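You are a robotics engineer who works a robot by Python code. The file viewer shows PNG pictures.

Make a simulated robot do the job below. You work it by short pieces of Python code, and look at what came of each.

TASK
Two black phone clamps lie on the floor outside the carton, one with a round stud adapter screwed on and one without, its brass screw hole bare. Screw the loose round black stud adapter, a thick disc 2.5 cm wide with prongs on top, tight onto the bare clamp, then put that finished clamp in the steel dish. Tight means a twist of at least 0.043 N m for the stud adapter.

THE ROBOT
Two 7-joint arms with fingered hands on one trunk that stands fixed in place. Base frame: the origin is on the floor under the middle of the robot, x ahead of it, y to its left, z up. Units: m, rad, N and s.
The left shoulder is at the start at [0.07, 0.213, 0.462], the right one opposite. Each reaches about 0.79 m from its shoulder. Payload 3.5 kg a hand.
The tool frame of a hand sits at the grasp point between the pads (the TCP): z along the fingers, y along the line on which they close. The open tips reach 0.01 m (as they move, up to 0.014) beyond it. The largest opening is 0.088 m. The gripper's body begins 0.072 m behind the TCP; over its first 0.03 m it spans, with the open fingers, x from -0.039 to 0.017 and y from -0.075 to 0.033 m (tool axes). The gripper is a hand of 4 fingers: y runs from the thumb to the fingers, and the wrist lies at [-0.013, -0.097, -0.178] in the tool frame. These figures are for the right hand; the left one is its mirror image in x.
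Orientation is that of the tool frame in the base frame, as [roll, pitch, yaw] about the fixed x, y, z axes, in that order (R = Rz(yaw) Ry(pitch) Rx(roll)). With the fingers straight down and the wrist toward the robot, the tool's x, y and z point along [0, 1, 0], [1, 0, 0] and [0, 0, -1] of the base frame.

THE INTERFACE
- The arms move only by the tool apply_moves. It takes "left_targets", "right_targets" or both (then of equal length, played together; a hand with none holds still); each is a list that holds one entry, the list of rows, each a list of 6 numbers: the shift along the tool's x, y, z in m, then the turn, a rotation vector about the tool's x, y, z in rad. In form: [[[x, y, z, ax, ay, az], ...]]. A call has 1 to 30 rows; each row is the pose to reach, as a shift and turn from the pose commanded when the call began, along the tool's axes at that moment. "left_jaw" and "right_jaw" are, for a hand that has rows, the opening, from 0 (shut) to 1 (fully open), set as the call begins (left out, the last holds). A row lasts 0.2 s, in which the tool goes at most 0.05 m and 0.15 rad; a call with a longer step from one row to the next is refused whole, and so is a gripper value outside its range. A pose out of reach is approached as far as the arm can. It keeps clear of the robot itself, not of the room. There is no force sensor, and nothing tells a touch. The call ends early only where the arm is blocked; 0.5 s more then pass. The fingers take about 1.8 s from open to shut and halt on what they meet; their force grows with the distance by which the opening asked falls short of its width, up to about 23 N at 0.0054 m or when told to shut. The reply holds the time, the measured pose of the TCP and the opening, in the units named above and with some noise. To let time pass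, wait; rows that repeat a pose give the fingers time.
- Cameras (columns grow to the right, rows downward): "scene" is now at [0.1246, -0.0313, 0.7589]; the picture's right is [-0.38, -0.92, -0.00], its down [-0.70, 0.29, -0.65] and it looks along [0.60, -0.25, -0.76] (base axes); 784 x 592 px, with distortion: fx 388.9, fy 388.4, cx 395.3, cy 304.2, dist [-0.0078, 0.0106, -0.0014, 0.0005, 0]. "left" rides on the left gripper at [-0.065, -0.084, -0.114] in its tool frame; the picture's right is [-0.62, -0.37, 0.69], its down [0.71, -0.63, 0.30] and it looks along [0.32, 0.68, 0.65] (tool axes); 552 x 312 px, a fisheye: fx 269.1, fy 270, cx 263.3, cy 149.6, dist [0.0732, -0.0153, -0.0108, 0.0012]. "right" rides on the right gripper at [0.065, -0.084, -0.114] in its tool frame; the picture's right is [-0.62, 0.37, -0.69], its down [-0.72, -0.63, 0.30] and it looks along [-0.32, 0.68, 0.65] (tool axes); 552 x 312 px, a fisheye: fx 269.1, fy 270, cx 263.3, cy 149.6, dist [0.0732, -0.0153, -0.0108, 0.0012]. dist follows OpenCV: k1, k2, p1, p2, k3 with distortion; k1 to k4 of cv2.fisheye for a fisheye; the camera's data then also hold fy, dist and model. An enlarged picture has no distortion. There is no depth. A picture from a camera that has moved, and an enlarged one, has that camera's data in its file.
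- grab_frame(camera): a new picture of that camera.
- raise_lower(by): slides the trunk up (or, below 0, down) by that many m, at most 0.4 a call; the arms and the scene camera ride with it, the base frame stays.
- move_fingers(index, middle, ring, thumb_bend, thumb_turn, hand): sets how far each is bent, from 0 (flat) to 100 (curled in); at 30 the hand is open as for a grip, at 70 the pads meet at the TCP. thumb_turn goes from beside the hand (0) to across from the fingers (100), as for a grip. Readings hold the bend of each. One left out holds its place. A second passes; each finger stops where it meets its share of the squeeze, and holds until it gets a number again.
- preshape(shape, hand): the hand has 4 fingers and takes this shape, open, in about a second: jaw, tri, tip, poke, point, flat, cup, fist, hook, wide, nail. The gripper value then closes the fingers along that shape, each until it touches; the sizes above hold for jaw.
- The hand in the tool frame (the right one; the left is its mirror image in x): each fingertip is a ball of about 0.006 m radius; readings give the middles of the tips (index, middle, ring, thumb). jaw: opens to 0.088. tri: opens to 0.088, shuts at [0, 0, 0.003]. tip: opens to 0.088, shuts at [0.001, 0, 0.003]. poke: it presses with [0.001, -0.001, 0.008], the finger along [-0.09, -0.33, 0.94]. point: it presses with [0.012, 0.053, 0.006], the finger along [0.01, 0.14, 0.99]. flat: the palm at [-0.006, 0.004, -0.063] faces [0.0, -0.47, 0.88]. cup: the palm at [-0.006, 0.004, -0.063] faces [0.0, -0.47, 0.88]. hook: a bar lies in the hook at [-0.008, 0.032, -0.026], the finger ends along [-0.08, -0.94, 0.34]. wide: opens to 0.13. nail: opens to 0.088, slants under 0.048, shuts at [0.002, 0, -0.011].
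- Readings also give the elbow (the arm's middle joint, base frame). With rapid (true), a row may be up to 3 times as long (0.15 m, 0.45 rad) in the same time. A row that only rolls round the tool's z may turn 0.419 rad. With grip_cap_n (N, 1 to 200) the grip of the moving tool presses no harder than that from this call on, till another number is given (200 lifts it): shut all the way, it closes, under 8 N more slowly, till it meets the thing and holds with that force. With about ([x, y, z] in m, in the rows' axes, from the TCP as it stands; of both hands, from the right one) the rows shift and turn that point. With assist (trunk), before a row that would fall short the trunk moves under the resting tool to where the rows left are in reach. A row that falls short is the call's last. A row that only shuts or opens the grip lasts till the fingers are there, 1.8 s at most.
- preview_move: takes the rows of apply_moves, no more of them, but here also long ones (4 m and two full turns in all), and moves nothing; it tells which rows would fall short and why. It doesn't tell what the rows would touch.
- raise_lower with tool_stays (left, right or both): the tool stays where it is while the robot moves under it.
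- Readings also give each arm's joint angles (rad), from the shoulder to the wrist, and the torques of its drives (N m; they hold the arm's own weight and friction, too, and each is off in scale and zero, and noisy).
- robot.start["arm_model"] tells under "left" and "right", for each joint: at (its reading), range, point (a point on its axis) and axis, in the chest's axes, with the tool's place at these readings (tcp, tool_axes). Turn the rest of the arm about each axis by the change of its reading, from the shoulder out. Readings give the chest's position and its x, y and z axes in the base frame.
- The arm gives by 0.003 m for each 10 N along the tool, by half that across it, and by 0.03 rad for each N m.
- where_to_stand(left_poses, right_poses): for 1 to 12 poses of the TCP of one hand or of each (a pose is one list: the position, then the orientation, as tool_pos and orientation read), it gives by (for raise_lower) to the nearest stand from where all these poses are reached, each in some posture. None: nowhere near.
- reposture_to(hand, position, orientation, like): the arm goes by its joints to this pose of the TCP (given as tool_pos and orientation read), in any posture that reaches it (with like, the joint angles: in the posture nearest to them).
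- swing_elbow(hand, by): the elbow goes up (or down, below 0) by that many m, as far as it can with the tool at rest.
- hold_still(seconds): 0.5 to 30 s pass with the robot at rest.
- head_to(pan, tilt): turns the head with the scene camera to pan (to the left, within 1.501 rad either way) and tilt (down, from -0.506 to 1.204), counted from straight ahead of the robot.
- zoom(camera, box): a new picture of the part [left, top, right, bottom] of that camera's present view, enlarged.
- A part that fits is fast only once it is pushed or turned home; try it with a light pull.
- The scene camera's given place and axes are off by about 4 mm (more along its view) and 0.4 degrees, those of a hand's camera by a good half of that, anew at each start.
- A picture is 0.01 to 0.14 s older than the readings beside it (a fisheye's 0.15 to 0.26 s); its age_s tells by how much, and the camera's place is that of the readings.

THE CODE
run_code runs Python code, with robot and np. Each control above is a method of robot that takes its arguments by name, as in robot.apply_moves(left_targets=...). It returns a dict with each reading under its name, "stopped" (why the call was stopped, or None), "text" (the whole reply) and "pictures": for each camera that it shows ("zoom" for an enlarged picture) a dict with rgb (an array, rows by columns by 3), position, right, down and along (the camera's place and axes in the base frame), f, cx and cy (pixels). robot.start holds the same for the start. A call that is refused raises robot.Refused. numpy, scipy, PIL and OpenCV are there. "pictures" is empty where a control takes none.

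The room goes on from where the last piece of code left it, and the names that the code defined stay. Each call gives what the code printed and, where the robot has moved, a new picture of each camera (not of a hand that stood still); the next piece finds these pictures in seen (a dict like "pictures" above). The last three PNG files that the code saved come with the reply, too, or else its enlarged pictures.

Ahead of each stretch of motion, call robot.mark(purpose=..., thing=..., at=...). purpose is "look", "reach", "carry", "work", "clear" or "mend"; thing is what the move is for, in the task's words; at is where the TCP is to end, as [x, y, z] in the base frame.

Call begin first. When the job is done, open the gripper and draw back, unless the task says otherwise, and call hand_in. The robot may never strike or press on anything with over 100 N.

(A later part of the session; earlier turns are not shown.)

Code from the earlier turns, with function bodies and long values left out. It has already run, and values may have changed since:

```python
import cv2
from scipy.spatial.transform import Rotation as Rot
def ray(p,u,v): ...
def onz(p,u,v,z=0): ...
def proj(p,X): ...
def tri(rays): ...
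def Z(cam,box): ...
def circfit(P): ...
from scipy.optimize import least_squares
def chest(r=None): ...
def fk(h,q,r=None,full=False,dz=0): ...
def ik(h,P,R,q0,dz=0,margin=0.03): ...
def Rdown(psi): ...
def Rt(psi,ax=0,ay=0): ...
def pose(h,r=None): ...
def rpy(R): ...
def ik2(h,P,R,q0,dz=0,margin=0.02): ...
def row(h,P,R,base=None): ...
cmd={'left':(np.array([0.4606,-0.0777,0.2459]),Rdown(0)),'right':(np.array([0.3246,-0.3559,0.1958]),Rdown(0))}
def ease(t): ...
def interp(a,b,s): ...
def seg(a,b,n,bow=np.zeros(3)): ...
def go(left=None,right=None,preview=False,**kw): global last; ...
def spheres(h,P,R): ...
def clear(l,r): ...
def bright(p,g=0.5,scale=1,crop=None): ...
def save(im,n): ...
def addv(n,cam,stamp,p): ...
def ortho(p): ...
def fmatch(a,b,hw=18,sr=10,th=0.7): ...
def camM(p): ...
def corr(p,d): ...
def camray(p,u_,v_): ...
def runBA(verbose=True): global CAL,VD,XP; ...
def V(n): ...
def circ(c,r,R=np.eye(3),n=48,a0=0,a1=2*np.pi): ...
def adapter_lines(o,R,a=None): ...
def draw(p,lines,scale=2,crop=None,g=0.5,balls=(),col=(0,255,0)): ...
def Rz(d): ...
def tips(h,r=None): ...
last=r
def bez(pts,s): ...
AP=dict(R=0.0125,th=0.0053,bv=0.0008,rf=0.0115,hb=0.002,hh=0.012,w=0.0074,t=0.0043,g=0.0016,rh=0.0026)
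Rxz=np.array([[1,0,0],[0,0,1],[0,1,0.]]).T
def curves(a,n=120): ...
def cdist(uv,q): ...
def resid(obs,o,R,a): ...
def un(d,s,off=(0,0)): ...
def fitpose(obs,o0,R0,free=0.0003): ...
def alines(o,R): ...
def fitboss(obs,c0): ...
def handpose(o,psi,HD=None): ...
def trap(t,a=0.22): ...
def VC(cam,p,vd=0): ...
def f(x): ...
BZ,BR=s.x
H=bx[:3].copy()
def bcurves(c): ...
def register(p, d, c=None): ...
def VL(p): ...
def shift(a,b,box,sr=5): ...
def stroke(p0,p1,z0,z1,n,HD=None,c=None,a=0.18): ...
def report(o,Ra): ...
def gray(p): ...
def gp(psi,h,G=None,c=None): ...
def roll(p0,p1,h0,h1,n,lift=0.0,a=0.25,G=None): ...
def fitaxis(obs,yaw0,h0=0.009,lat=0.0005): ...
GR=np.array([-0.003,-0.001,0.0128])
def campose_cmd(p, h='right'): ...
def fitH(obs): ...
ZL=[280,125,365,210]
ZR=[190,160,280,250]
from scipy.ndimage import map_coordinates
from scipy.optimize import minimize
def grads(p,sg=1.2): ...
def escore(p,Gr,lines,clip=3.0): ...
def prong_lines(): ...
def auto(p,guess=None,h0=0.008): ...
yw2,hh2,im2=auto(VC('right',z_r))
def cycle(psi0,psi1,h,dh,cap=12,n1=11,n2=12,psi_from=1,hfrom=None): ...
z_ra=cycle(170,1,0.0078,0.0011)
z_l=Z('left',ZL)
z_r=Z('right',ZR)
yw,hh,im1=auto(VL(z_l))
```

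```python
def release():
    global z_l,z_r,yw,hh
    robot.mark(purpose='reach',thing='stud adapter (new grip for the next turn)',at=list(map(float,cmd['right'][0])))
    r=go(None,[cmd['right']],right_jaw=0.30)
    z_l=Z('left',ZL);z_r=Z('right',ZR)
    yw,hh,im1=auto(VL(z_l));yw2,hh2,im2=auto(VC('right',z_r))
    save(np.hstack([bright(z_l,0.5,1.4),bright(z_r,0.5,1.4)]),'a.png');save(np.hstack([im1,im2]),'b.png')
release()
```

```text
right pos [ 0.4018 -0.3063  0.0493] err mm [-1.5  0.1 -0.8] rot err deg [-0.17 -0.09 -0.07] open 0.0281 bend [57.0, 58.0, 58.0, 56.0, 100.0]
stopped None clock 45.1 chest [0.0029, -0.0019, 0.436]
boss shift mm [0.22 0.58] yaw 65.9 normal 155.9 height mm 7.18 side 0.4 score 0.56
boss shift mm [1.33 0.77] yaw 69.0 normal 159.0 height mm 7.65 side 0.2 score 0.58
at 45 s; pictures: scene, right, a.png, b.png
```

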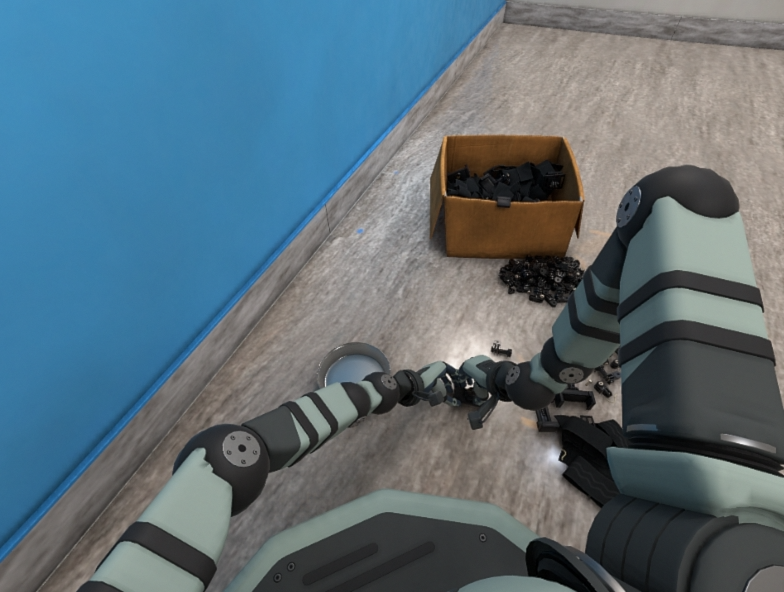

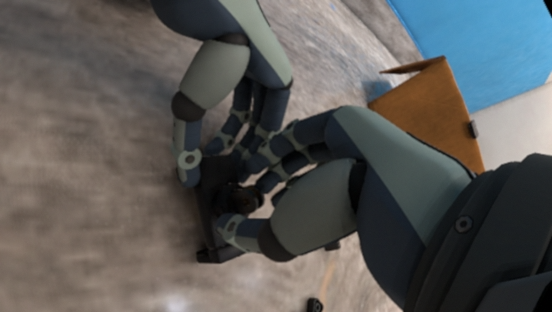

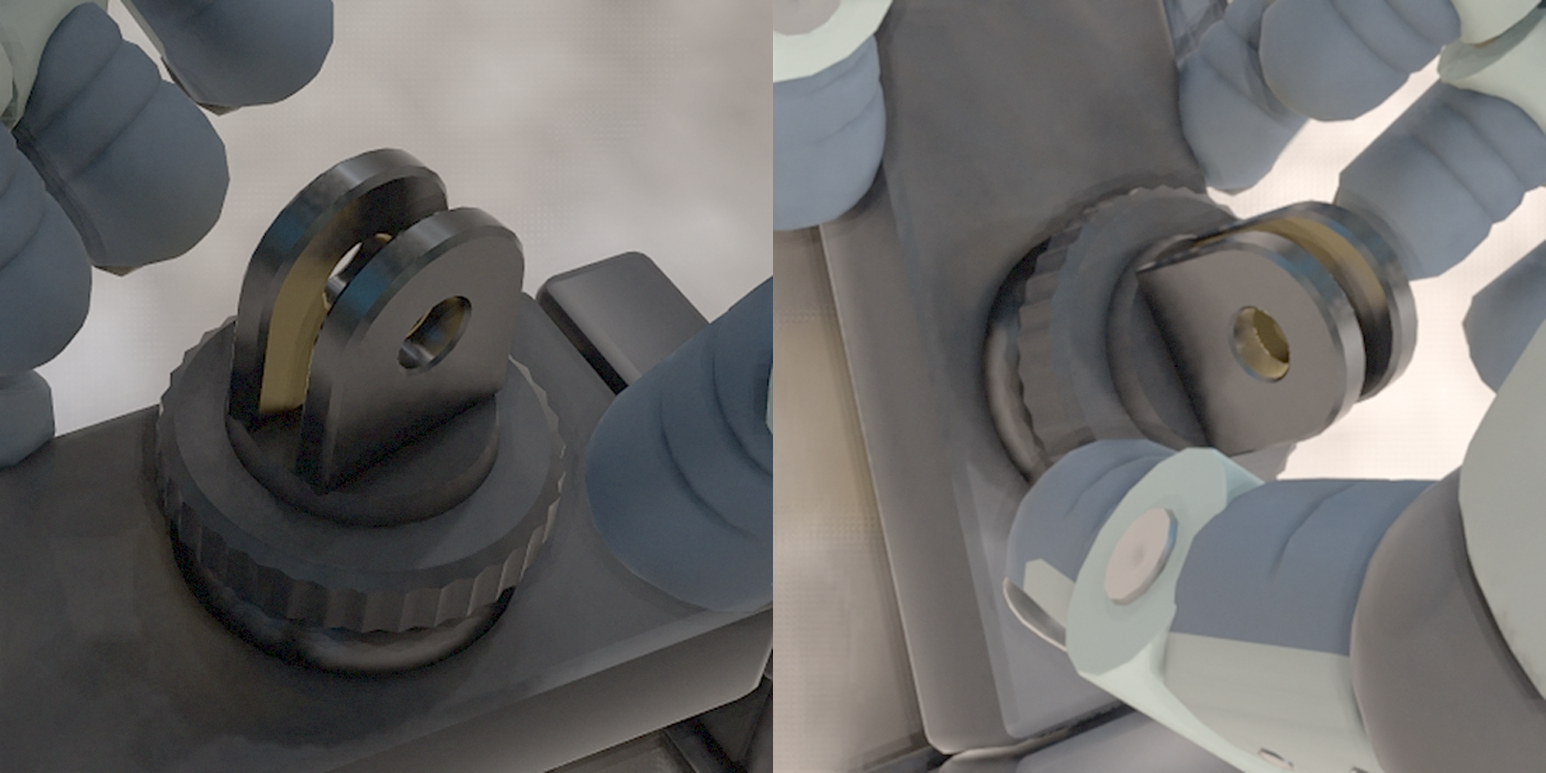

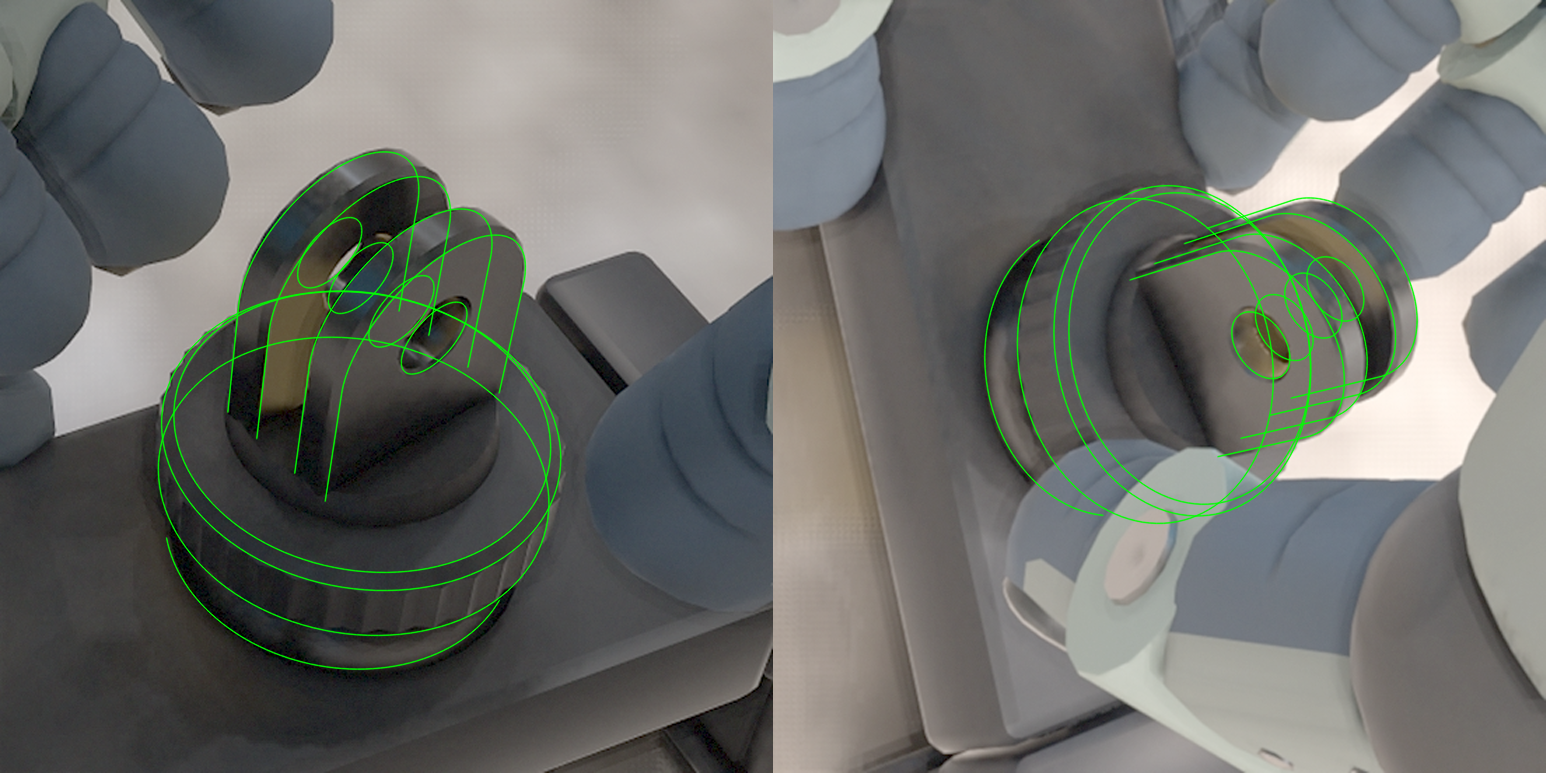

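```python
def windback(psi0,h,opening=True,psi_from=1,n=11,Gnew=None):
    global GR
    hf=(cmd['right'][0]+cmd['right'][1]@GR-H)[2];G0=GR.copy();G1=G0 if Gnew is None else np.array(Gnew)
    tr=[cmd['right']]*(2 if opening else 0)
    for i in range(1,n+1):
        s=trap(i/n,0.25);tr.append(gp(psi_from+(psi0-psi_from)*s,hf+(h-hf)*s+0.003*np.sin(np.pi*s),G0+(G1-G0)*s))
    GR=G1
    robot.mark(purpose='reach',thing='stud adapter (new grip for the next turn)',at=list(map(float,tr[-1][0])))
    go(None,tr,right_jaw=0.30)
def turn(psi0,psi1,h,press=0.0008,cap=12,n=12,close=True):
    if close: r=go(None,[cmd['right']],right_jaw=0.0,grip_cap_n=cap);print(r['right_fingertips'])
    tr=[]
    for i in range(1,n+1):
        s=trap(i/n,0.25);tr.append(gp(psi0+(psi1-psi0)*s,h-press*min(1,i/2)-0.00127*(psi0-psi1)/360*s))
    robot.mark(purpose='work',thing='stud adapter',at=list(map(float,tr[-1][0])))
    r=go(None,tr);print(r['right_fingertips'],r['left_tool_pos'],r['left_fingertips'],r['right_joint torques'])
def look():
    global z_l,z_r
    z_l=Z('left',ZL);z_r=Z('right',ZR);save(np.hstack([bright(z_l,0.5,1.4),bright(z_r,0.5,1.4)]),'b.png')
windback(180,0.0076,opening=False,Gnew=[-0.004,-0.001,0.0128])
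zz=Z('right',ZR);yw,hh,im=auto(VC('right',zz));save(im,'a.png')
turn(180,1,0.0076)
look()
```

```text
right pos [ 0.4007 -0.312   0.0505] err mm [-0.7  1.4 -0.5] rot err deg [ 0.    0.09 -0.13] open 0.0279 bend [58.0, 58.0, 58.0, 56.0, 100.0]
stopped None clock 47.5 chest [0.0031, -0.0017, 0.436]
boss shift mm [-1.41 -0.1 ] yaw 65.1 normal 155.1 height mm 6.98 side 0.07 score 0.56
right pos [ 0.4011 -0.3119  0.0504] err mm [-0.3  1.5 -0.6] rot err deg [ 0.    0.03 -0.41] open 0.0039 bend [69.0, 68.0, 71.0, 68.0, 100.0]
stopped None clock 49.2 chest [0.0031, -0.0017, 0.436]
[[0.0063, 0.0074, 0.0031], [-0.0084, 0.0083, 0.0042], [-0.0232, 0.0023, 0.0014], [0.0012, -0.0087, 0.0018]]
right pos [ 0.4031 -0.3044  0.0492] err mm [-0.2  1.  -0.3] rot err deg [-0.29  0.03 -0.47] open 0.0018 bend [70.0, 67.0, 71.0, 69.0, 100.0]
stopped None clock 52.1 chest [0.0009, -0.0002, 0.4344]
[[0.0058, 0.0068, 0.0032], [-0.0084, 0.0083, 0.0042], [-0.0231, 0.0011, 0.0014], [0.0007, -0.0073, 0.0029]] [0.4182, -0.2898, 0.0253] [[-0.0048, 0.0174, 0.0038], [0.0089, 0.0196, 0.0027], [0.0227, 0.0114, -0.0006], [-0.0006, -0.0201, 0.0032]] [6.96, -3.05, 2.12, 0.26, -0.97, 0.0, 0.12]
at 52 s; pictures: scene, right, a.png, b.png
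```

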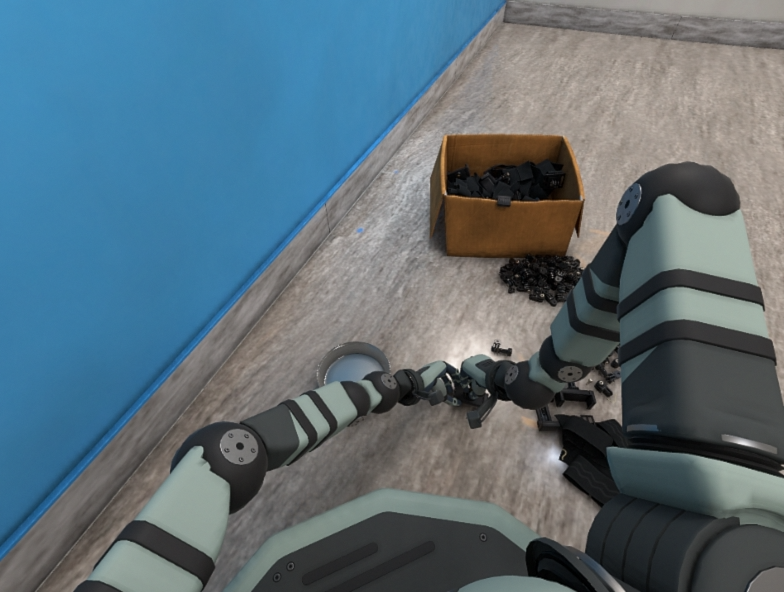

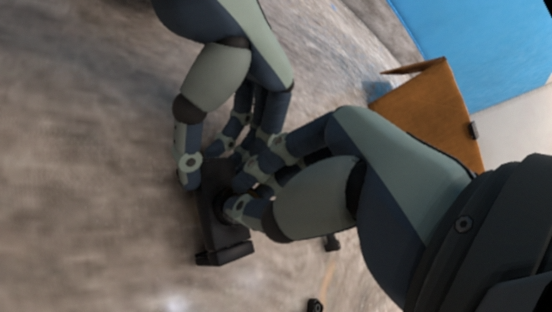

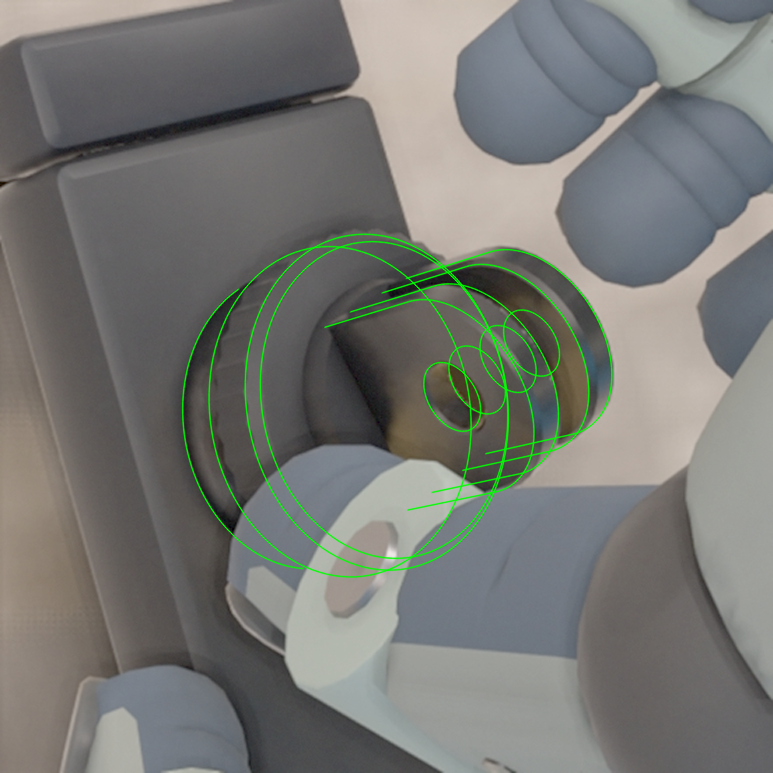

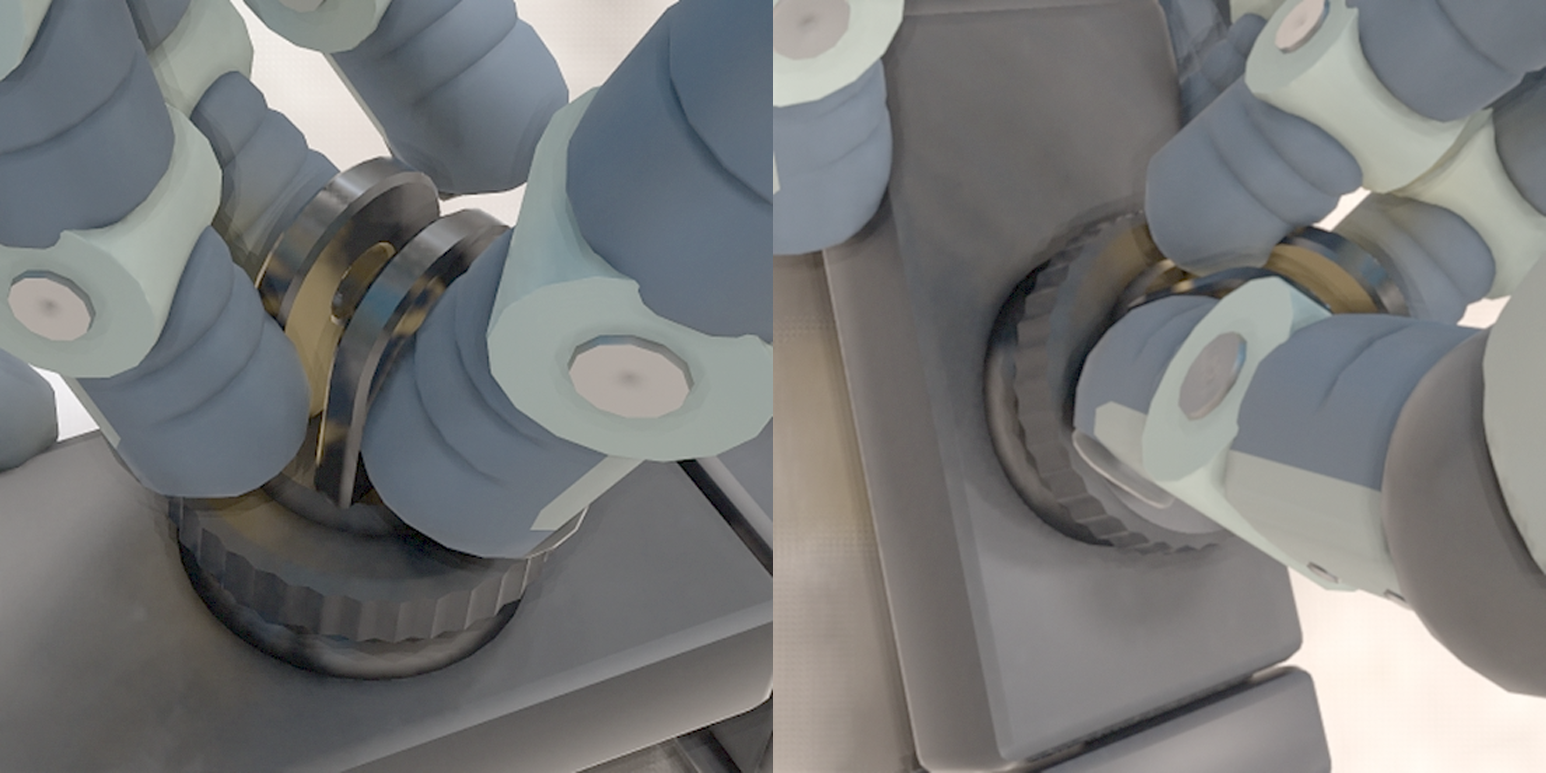

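```python
windback(180,0.0069)
zz=Z('right',ZR);yw,hh,im=auto(VC('right',zz));save(im,'a.png')
nrm=(yw+90)%180
if 140<nrm<180:
    turn(180,1,0.0069)
    look()
```

```text
right pos [ 0.3996 -0.313   0.0504] err mm [-1.8  0.4  0.1] rot err deg [-0.23  0.15 -0.13] open 0.0255 bend [58.0, 58.0, 58.0, 59.0, 100.0]
stopped None clock 56.2 chest [0.0012, -0.0, 0.4344]
boss shift mm [-0.76  1.68] yaw 66.6 normal 156.6 height mm 6.62 side 0.28 score 0.54
right pos [ 0.4006 -0.3117  0.0497] err mm [-0.8  1.7 -0.6] rot err deg [-0.4   0.26 -0.36] open 0.0037 bend [70.0, 68.0, 71.0, 67.0, 100.0]
stopped None clock 57.7 chest [0.0012, -0.0, 0.4344]
[[0.0056, 0.0061, 0.0033], [-0.01, 0.0063, 0.0043], [-0.0227, 0.001, -0.0007], [-0.0003, -0.0089, 0.0021]]
right pos [ 0.4025 -0.3033  0.0485] err mm [-0.8  2.1 -0.3] rot err deg [-0.11 -0.04 -0.07] open 0.0028 bend [71.0, 67.0, 71.0, 68.0, 100.0]
stopped None clock 60.6 chest [0.0027, -0.0008, 0.437]
[[0.0051, 0.0031, 0.0021], [-0.0098, 0.0077, 0.0041], [-0.0227, 0.001, -0.0007], [0.0003, -0.0069, 0.0018]] [0.4179, -0.2904, 0.0253] [[-0.0048, 0.0174, 0.0038], [0.0089, 0.0196, 0.0027], [0.0227, 0.0114, -0.0006], [-0.0005, -0.0214, 0.0031]] [7.11, -3.51, 0.62, -0.53, -0.57, 0.14, 0.0]
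at 61 s; pictures: scene, a.png, b.png
```

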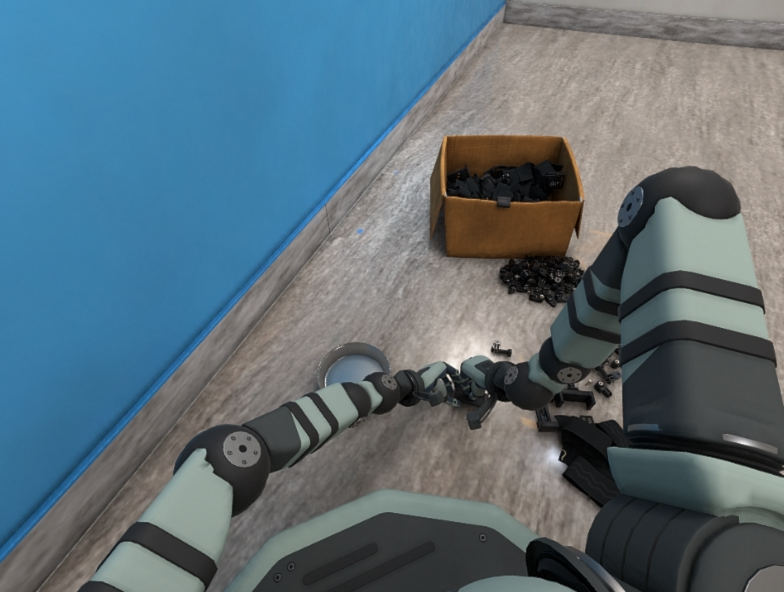

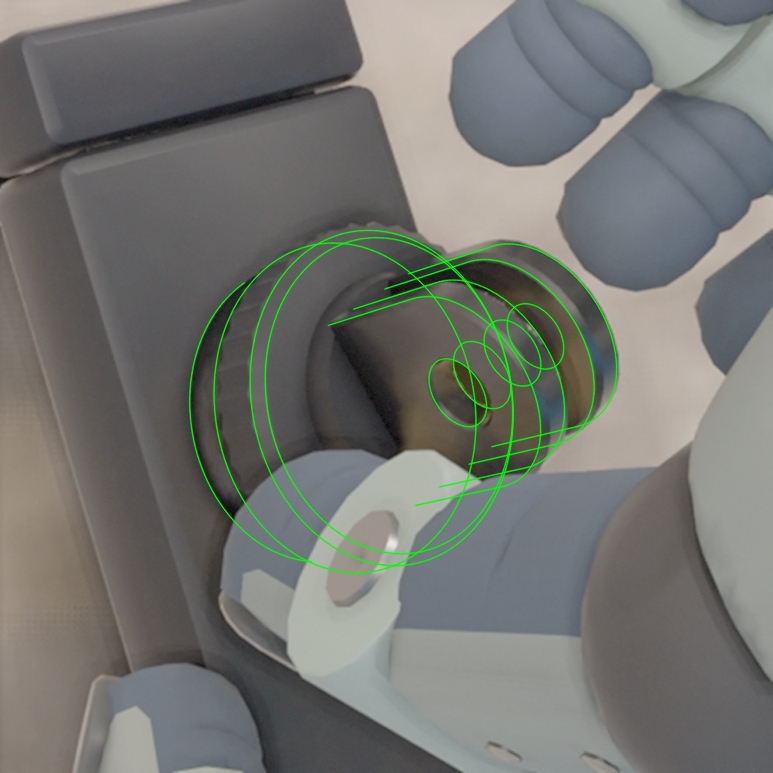

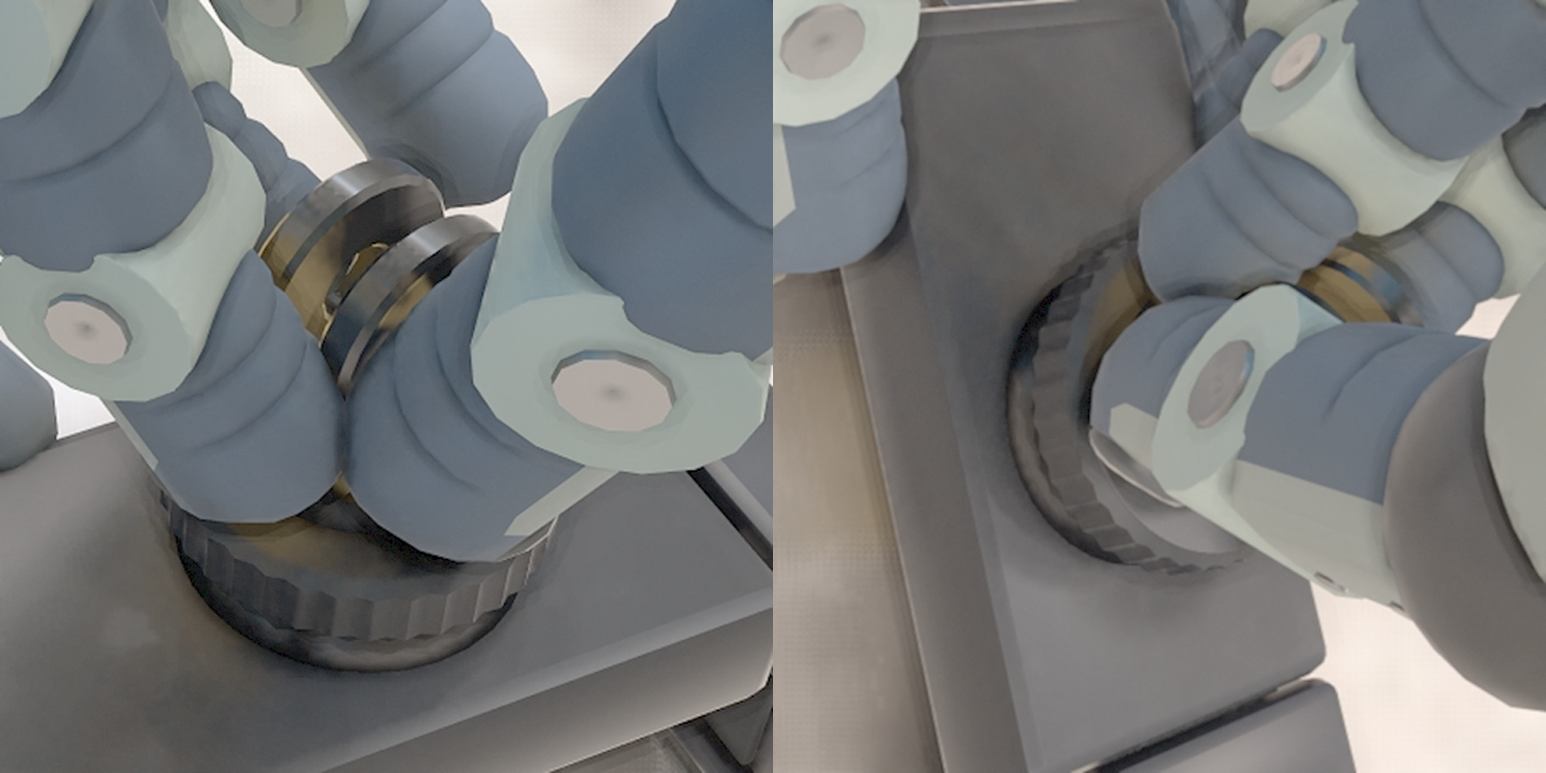

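```python
windback(180,0.0063)
zz=Z('right',ZR);yw,hh,im=auto(VC('right',zz));save(im,'a.png')
nrm=(yw+90)%180
if 135<nrm<180:
    turn(180,60,0.0063,n=9)
    look()
```

```text
right pos [ 0.4001 -0.3122  0.0494] err mm [-1.3  1.2 -0.3] rot err deg [ 0.    0.38 -0.18] open 0.0265 bend [58.0, 58.0, 58.0, 58.0, 100.0]
stopped None clock 64.6 chest [0.003, -0.0006, 0.437]
boss shift mm [-1.01  0.47] yaw 64.0 normal 154.0 height mm 5.9 side 0.1 score 0.57
right pos [ 0.4    -0.3122  0.0495] err mm [-1.4  1.2 -0.2] rot err deg [-0.06  0.38 -0.41] open 0.0053 bend [69.0, 70.0, 71.0, 65.0, 100.0]
stopped None clock 66.1 chest [0.003, -0.0006, 0.437]
[[0.0051, 0.0085, 0.0031], [-0.0101, 0.0062, 0.004], [-0.0243, 0.002, 0.0002], [0.0004, -0.0133, 0.0031]]
right pos [ 0.3976 -0.3055  0.0488] err mm [-1.8  1.   0.3] rot err deg [-0.02  0.14 -0.06] open 0.0034 bend [71.0, 67.0, 71.0, 67.0, 100.0]
stopped None clock 68.4 chest [0.0013, -0.0009, 0.4411]
[[0.0054, 0.0021, 0.002], [-0.009, 0.0092, 0.0037], [-0.0243, 0.0012, -0.0003], [-0.0019, -0.0098, 0.0018]] [0.417, -0.2902, 0.0251] [[-0.0047, 0.0191, 0.0035], [0.0092, 0.0189, 0.0033], [0.0227, 0.0114, -0.0006], [-0.0017, -0.0209, 0.0026]] [7.39, -3.42, -0.21, -1.5, -0.81, -0.07, 0.04]
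at 68 s; pictures: scene, right, a.png, b.png
```

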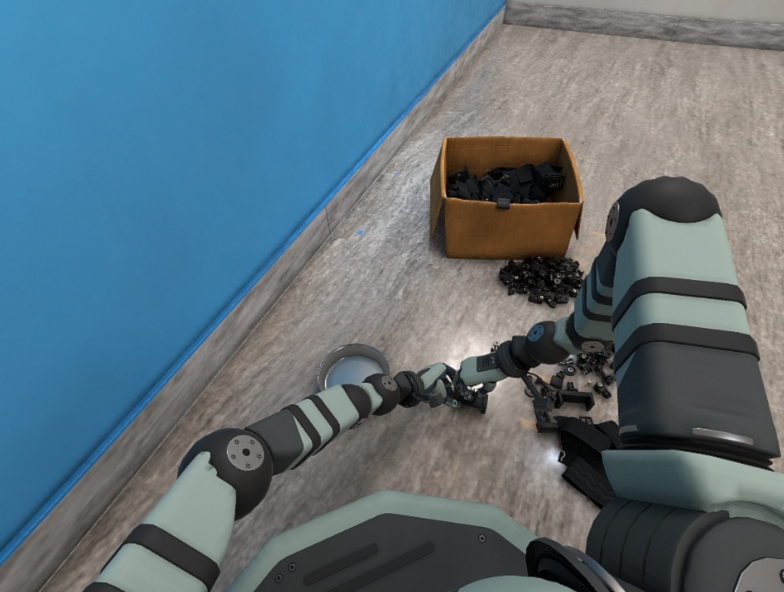

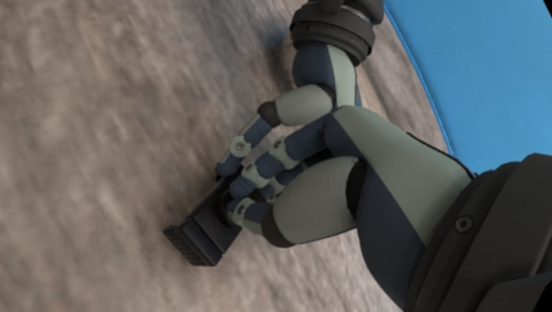

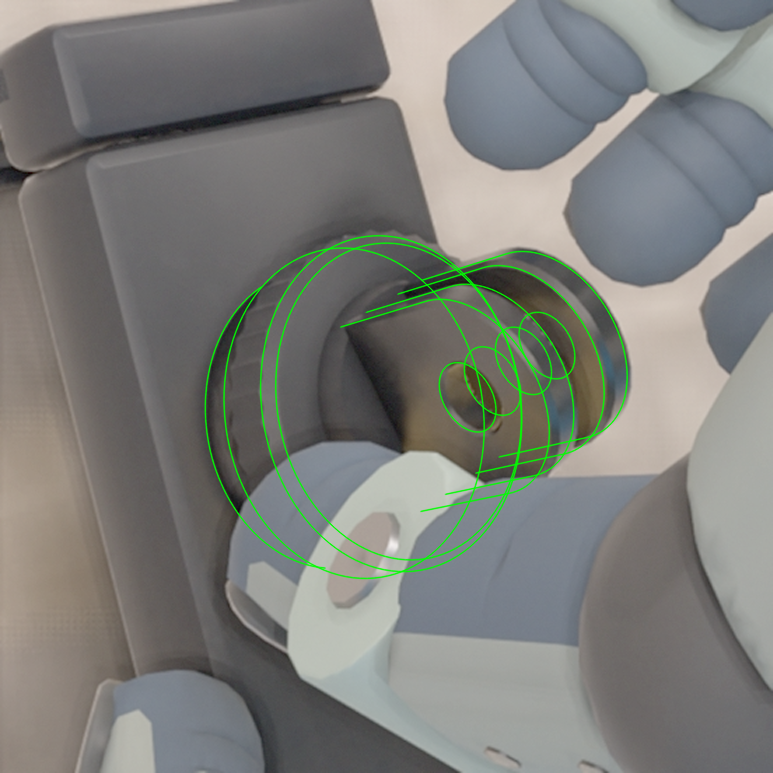

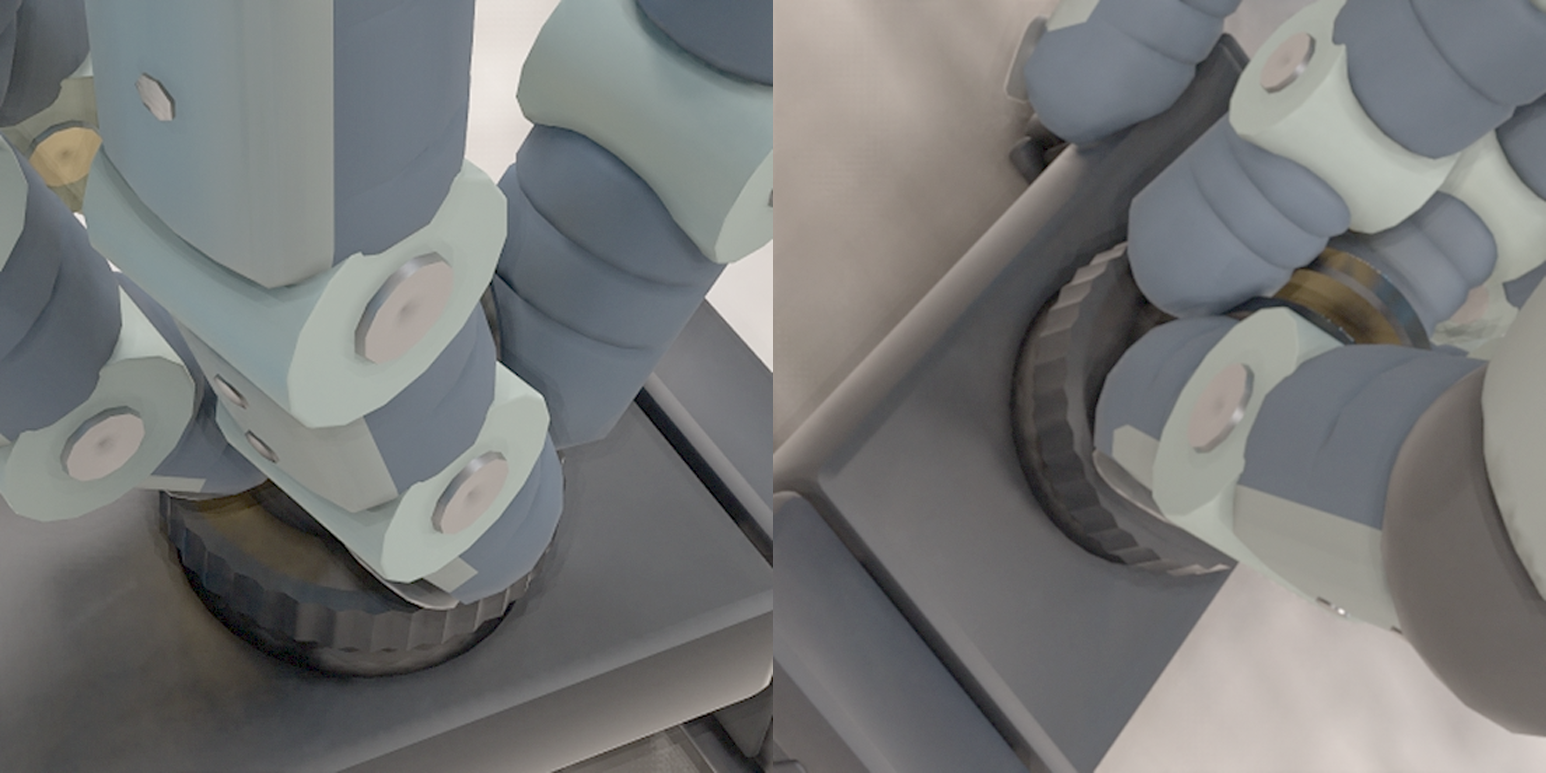

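```python
h=(cmd['right'][0]+cmd['right'][1]@GR-H)[2]
turn(60,1,h,press=0,n=7,close=False)
look()
```

```text
right pos [ 0.4017 -0.3034  0.0484] err mm [-1.6  2.   0.2] rot err deg [-0.11 -0.27  0.39] open 0.0031 bend [73.0, 63.0, 72.0, 67.0, 100.0]
stopped None clock 70.3 chest [0.0017, -0.0014, 0.4401]
[[0.0047, -0.0007, 0.0017], [-0.0093, 0.0122, 0.0045], [-0.0232, -0.0004, 0.0004], [-0.004, -0.0075, 0.0019]] [0.4192, -0.2902, 0.0254] [[-0.0054, 0.0184, 0.0041], [0.0092, 0.0199, 0.0038], [0.0227, 0.0114, -0.0006], [-0.0009, -0.0201, 0.0018]] [7.32, -2.81, -0.21, -1.61, -0.14, 0.58, 0.05]
at 70 s; pictures: scene, right, b.png
```

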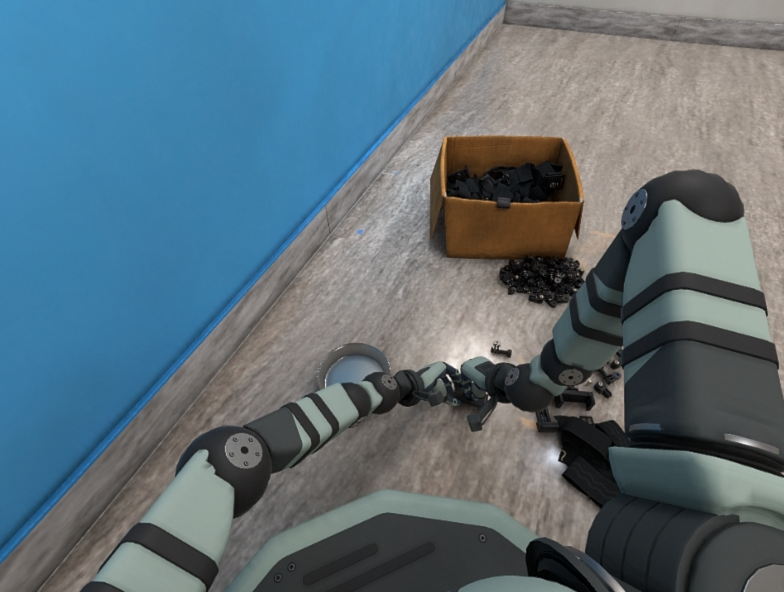

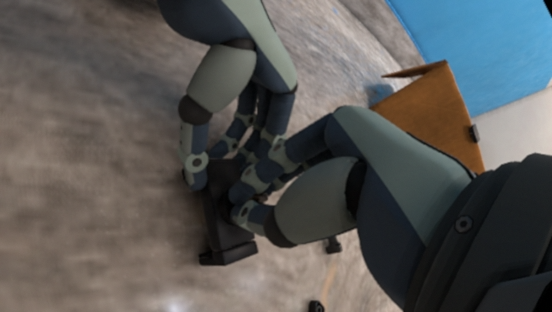

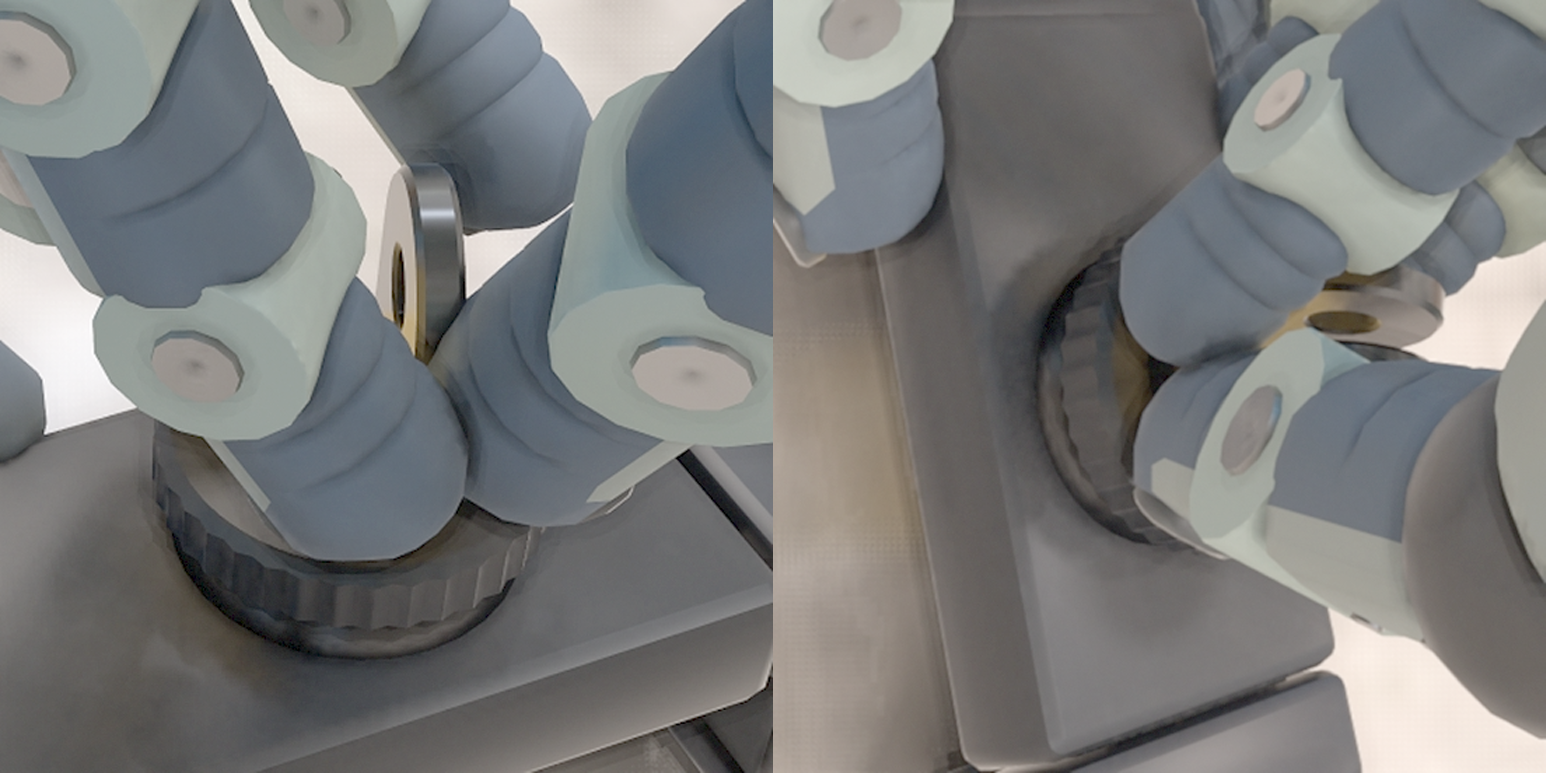

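```python
def snap(cam,n=4):
    ps=[robot.grab_frame(camera=cam)['pictures'][cam] for i in range(n)]
    q=dict(ps[0]);q['rgb']=np.mean([p['rgb'].astype(np.float32) for p in ps],0);return q
def motion(a,b,boxes):
    # small motion of a hand camera between two pictures, from the floor
    ga,gb=gray(a),gray(b);pa=[];pb=[]
    def hp(g): l=np.log(g+10);return cv2.GaussianBlur(l,(0,0),0.8)-cv2.GaussianBlur(l,(0,0),5)
    ga,gb=hp(ga),hp(gb)
    for x0,y0,x1,y1 in boxes:
        for x in range(x0,x1-27,14):
            for y in range(y0,y1-27,14):
                try:
                    W=np.array([[1,0,x],[0,1,y]],np.float32)
                    cc,W=cv2.findTransformECC(ga[y:y+28,x:x+28],gb,W,cv2.MOTION_TRANSLATION,(3,40,1e-4),None,1)
                    if cc>0.8: pa.append((x+13.5,y+13.5));pb.append((W[0,2]+13.5,W[1,2]+13.5))
                except cv2.error: pass
    X=np.array([onz(a,*q,0) for q in pa]);pb=np.array(pb)
    def mk(x):
        q=dict(a);q['position']=a['position']+x[:3];Rr=Rot.from_rotvec(x[3:]).as_matrix()
        for k in ('right','down','along'): q[k]=Rr@a[k]
        return q
    base=proj(a,X)-np.array(pa)
    s=least_squares(lambda x:(proj(mk(x),X)-base-pb).ravel(),np.zeros(6),x_scale=0.001,loss='soft_l1',f_scale=0.15)
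    print('n',len(pa),'shift mm',(s.x[:3]*1000).round(2),'turn mrad',(s.x[3:]*1000).round(2),'rms',np.sqrt(np.mean(s.fun**2)).round(2));return s.x
BL=[(60,8,270,95),(320,235,520,305),(440,20,540,230)];BRt=[(8,8,165,305),(165,272,300,308),(310,8,370,95)]
la,ra=snap('left'),snap('right');z_l_load=z_l
print([l for l in last['text'].split('\n') if 'allow' in l])
release()
lb,rb=snap('left'),snap('right')
motion(la,lb,BL);motion(ra,rb,BRt)
print('clamp end',shift(gray(la),gray(lb),(345,195,385,225),8))
```

```text
["right joints allow a turn about the tool's z of: [0.175, -3.491]"]
right pos [ 0.4019 -0.3041  0.0492] err mm [-1.4  1.3  1. ] rot err deg [-0.06 -0.09 -0.19] open 0.0287 bend [57.0, 58.0, 58.0, 56.0, 100.0]
stopped None clock 71.9 chest [0.0018, -0.0014, 0.4401]
boss shift mm [0.48 0.75] yaw 121.1 normal 31.1 height mm 5.69 side 0.2 score 0.65
boss shift mm [1.5  1.13] yaw 121.5 normal 31.5 height mm 5.7 side 0.31 score 0.63
n 195 shift mm [-0.6   0.12 -0.05] turn mrad [ 0.49 -0.84  1.14] rms 0.2
n 220 shift mm [ 1.91 -0.01 -1.26] turn mrad [  0.28   0.93 -15.59] rms 0.33
clamp end [-1.36 -1.39  0.98]
at 72 s; pictures: scene, right, a.png, b.png
```

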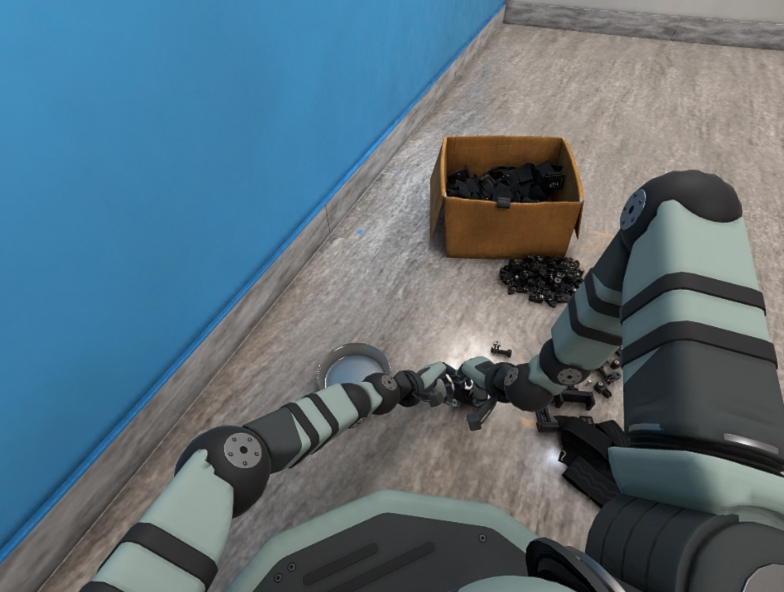

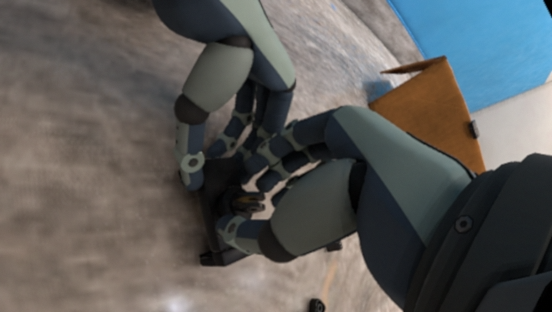

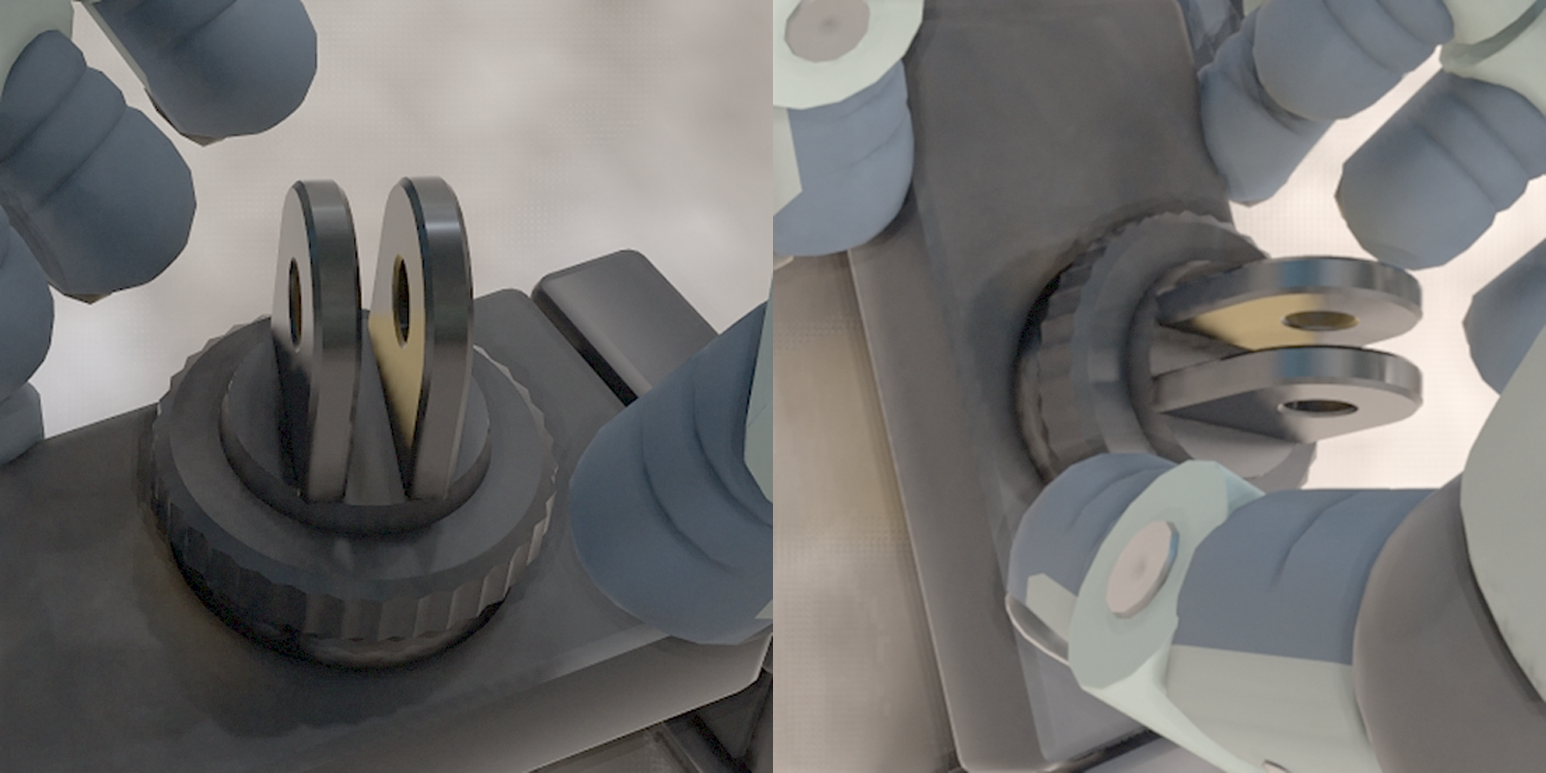

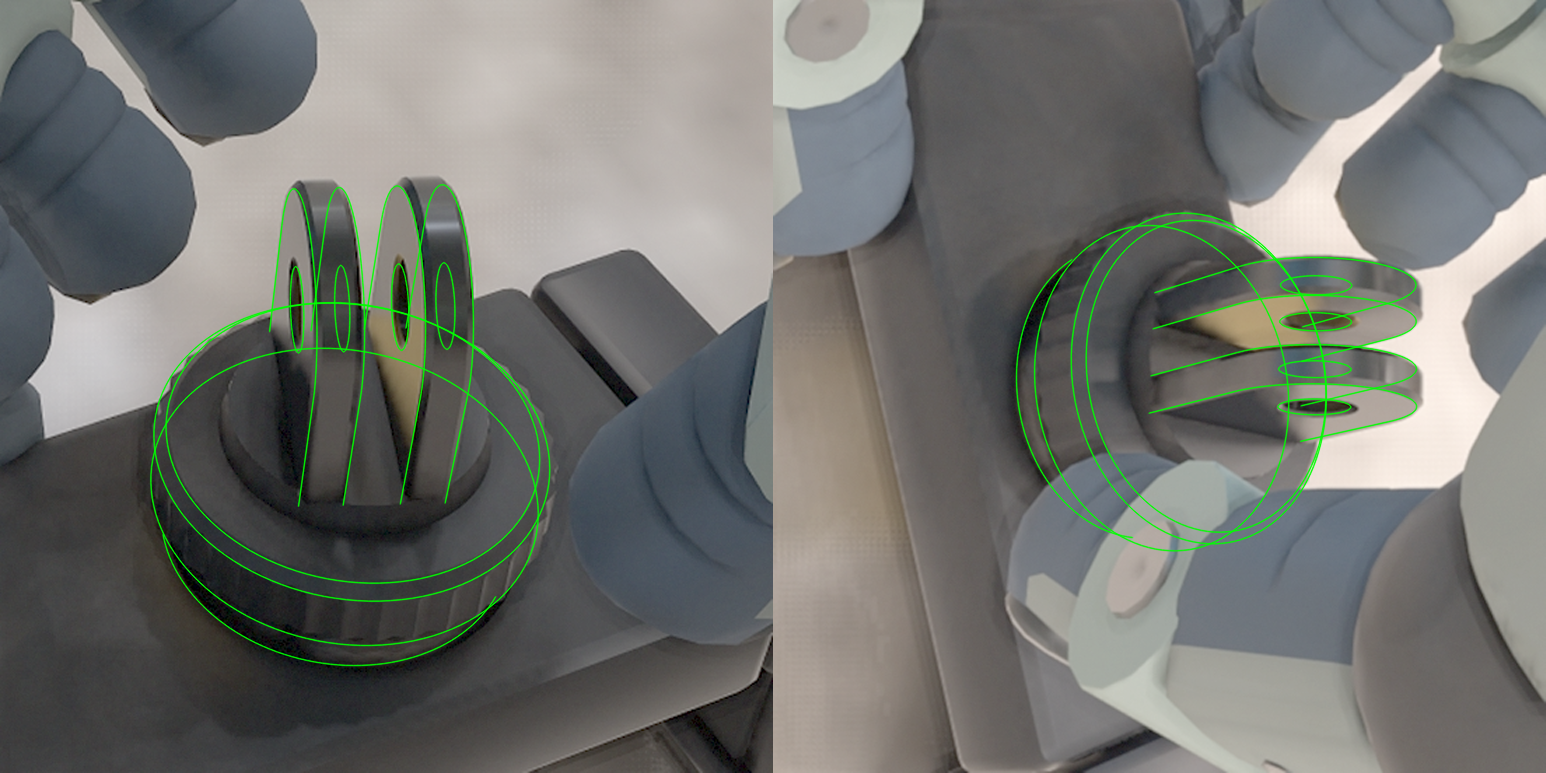

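```python
def axis_in_tool(p,sh):
    los=H-p['position'];los/=np.linalg.norm(los);e1=np.cross(los,[0,0,1.]);e1/=np.linalg.norm(e1);e2=np.cross(los,e1)
    B=H-(sh[0]*e1+sh[1]*e2)*1e-3;return B,los
Bl,ll=axis_in_tool(VL(z_l),(0.48,0.75));Bl=Bl+ll*(H[2]-Bl[2])/ll[2];print('left says',(Bl-H)*1000)
P,R=pose('right');Br,lr=axis_in_tool(VC('right',z_r),(1.5,1.13))
for dz in (-0.001,0,0.001):
    B=Br+lr*(H[2]+dz-Br[2])/lr[2];print(dz,(B-H)*1000,'in tool',R.T@(B+[0,0,0.0057]-P))
print('by reading',R.T@(Bl+[0,0,0.0057]-P),'by command',cmd['right'][1].T@(Bl+[0,0,0.0057]-cmd['right'][0]))
z_w=Z('right',[195,135,305,245])
tp=tips('right')
save(np.hstack([draw(VC('right',z_w),[],1.4,balls=tp),draw(VL(Z('left',[265,105,385,225])),[],1.4,balls=tp)]),'a.png')
```

```text
left says [ 0.7302 -0.8045  0.    ]
-0.001 [ 2.7129 -0.2612 -1.    ] in tool [-0.0056  0.0031  0.0139]
0 [2.0773 0.2515 0.    ] in tool [-0.0051  0.0024  0.0129]
0.001 [1.4417 0.7642 1.    ] in tool [-0.0045  0.0018  0.0119]
by reading [-0.0061  0.0011  0.0129] by command [-0.0048 -0.0003  0.012 ]
at 72 s; pictures: a.png
```

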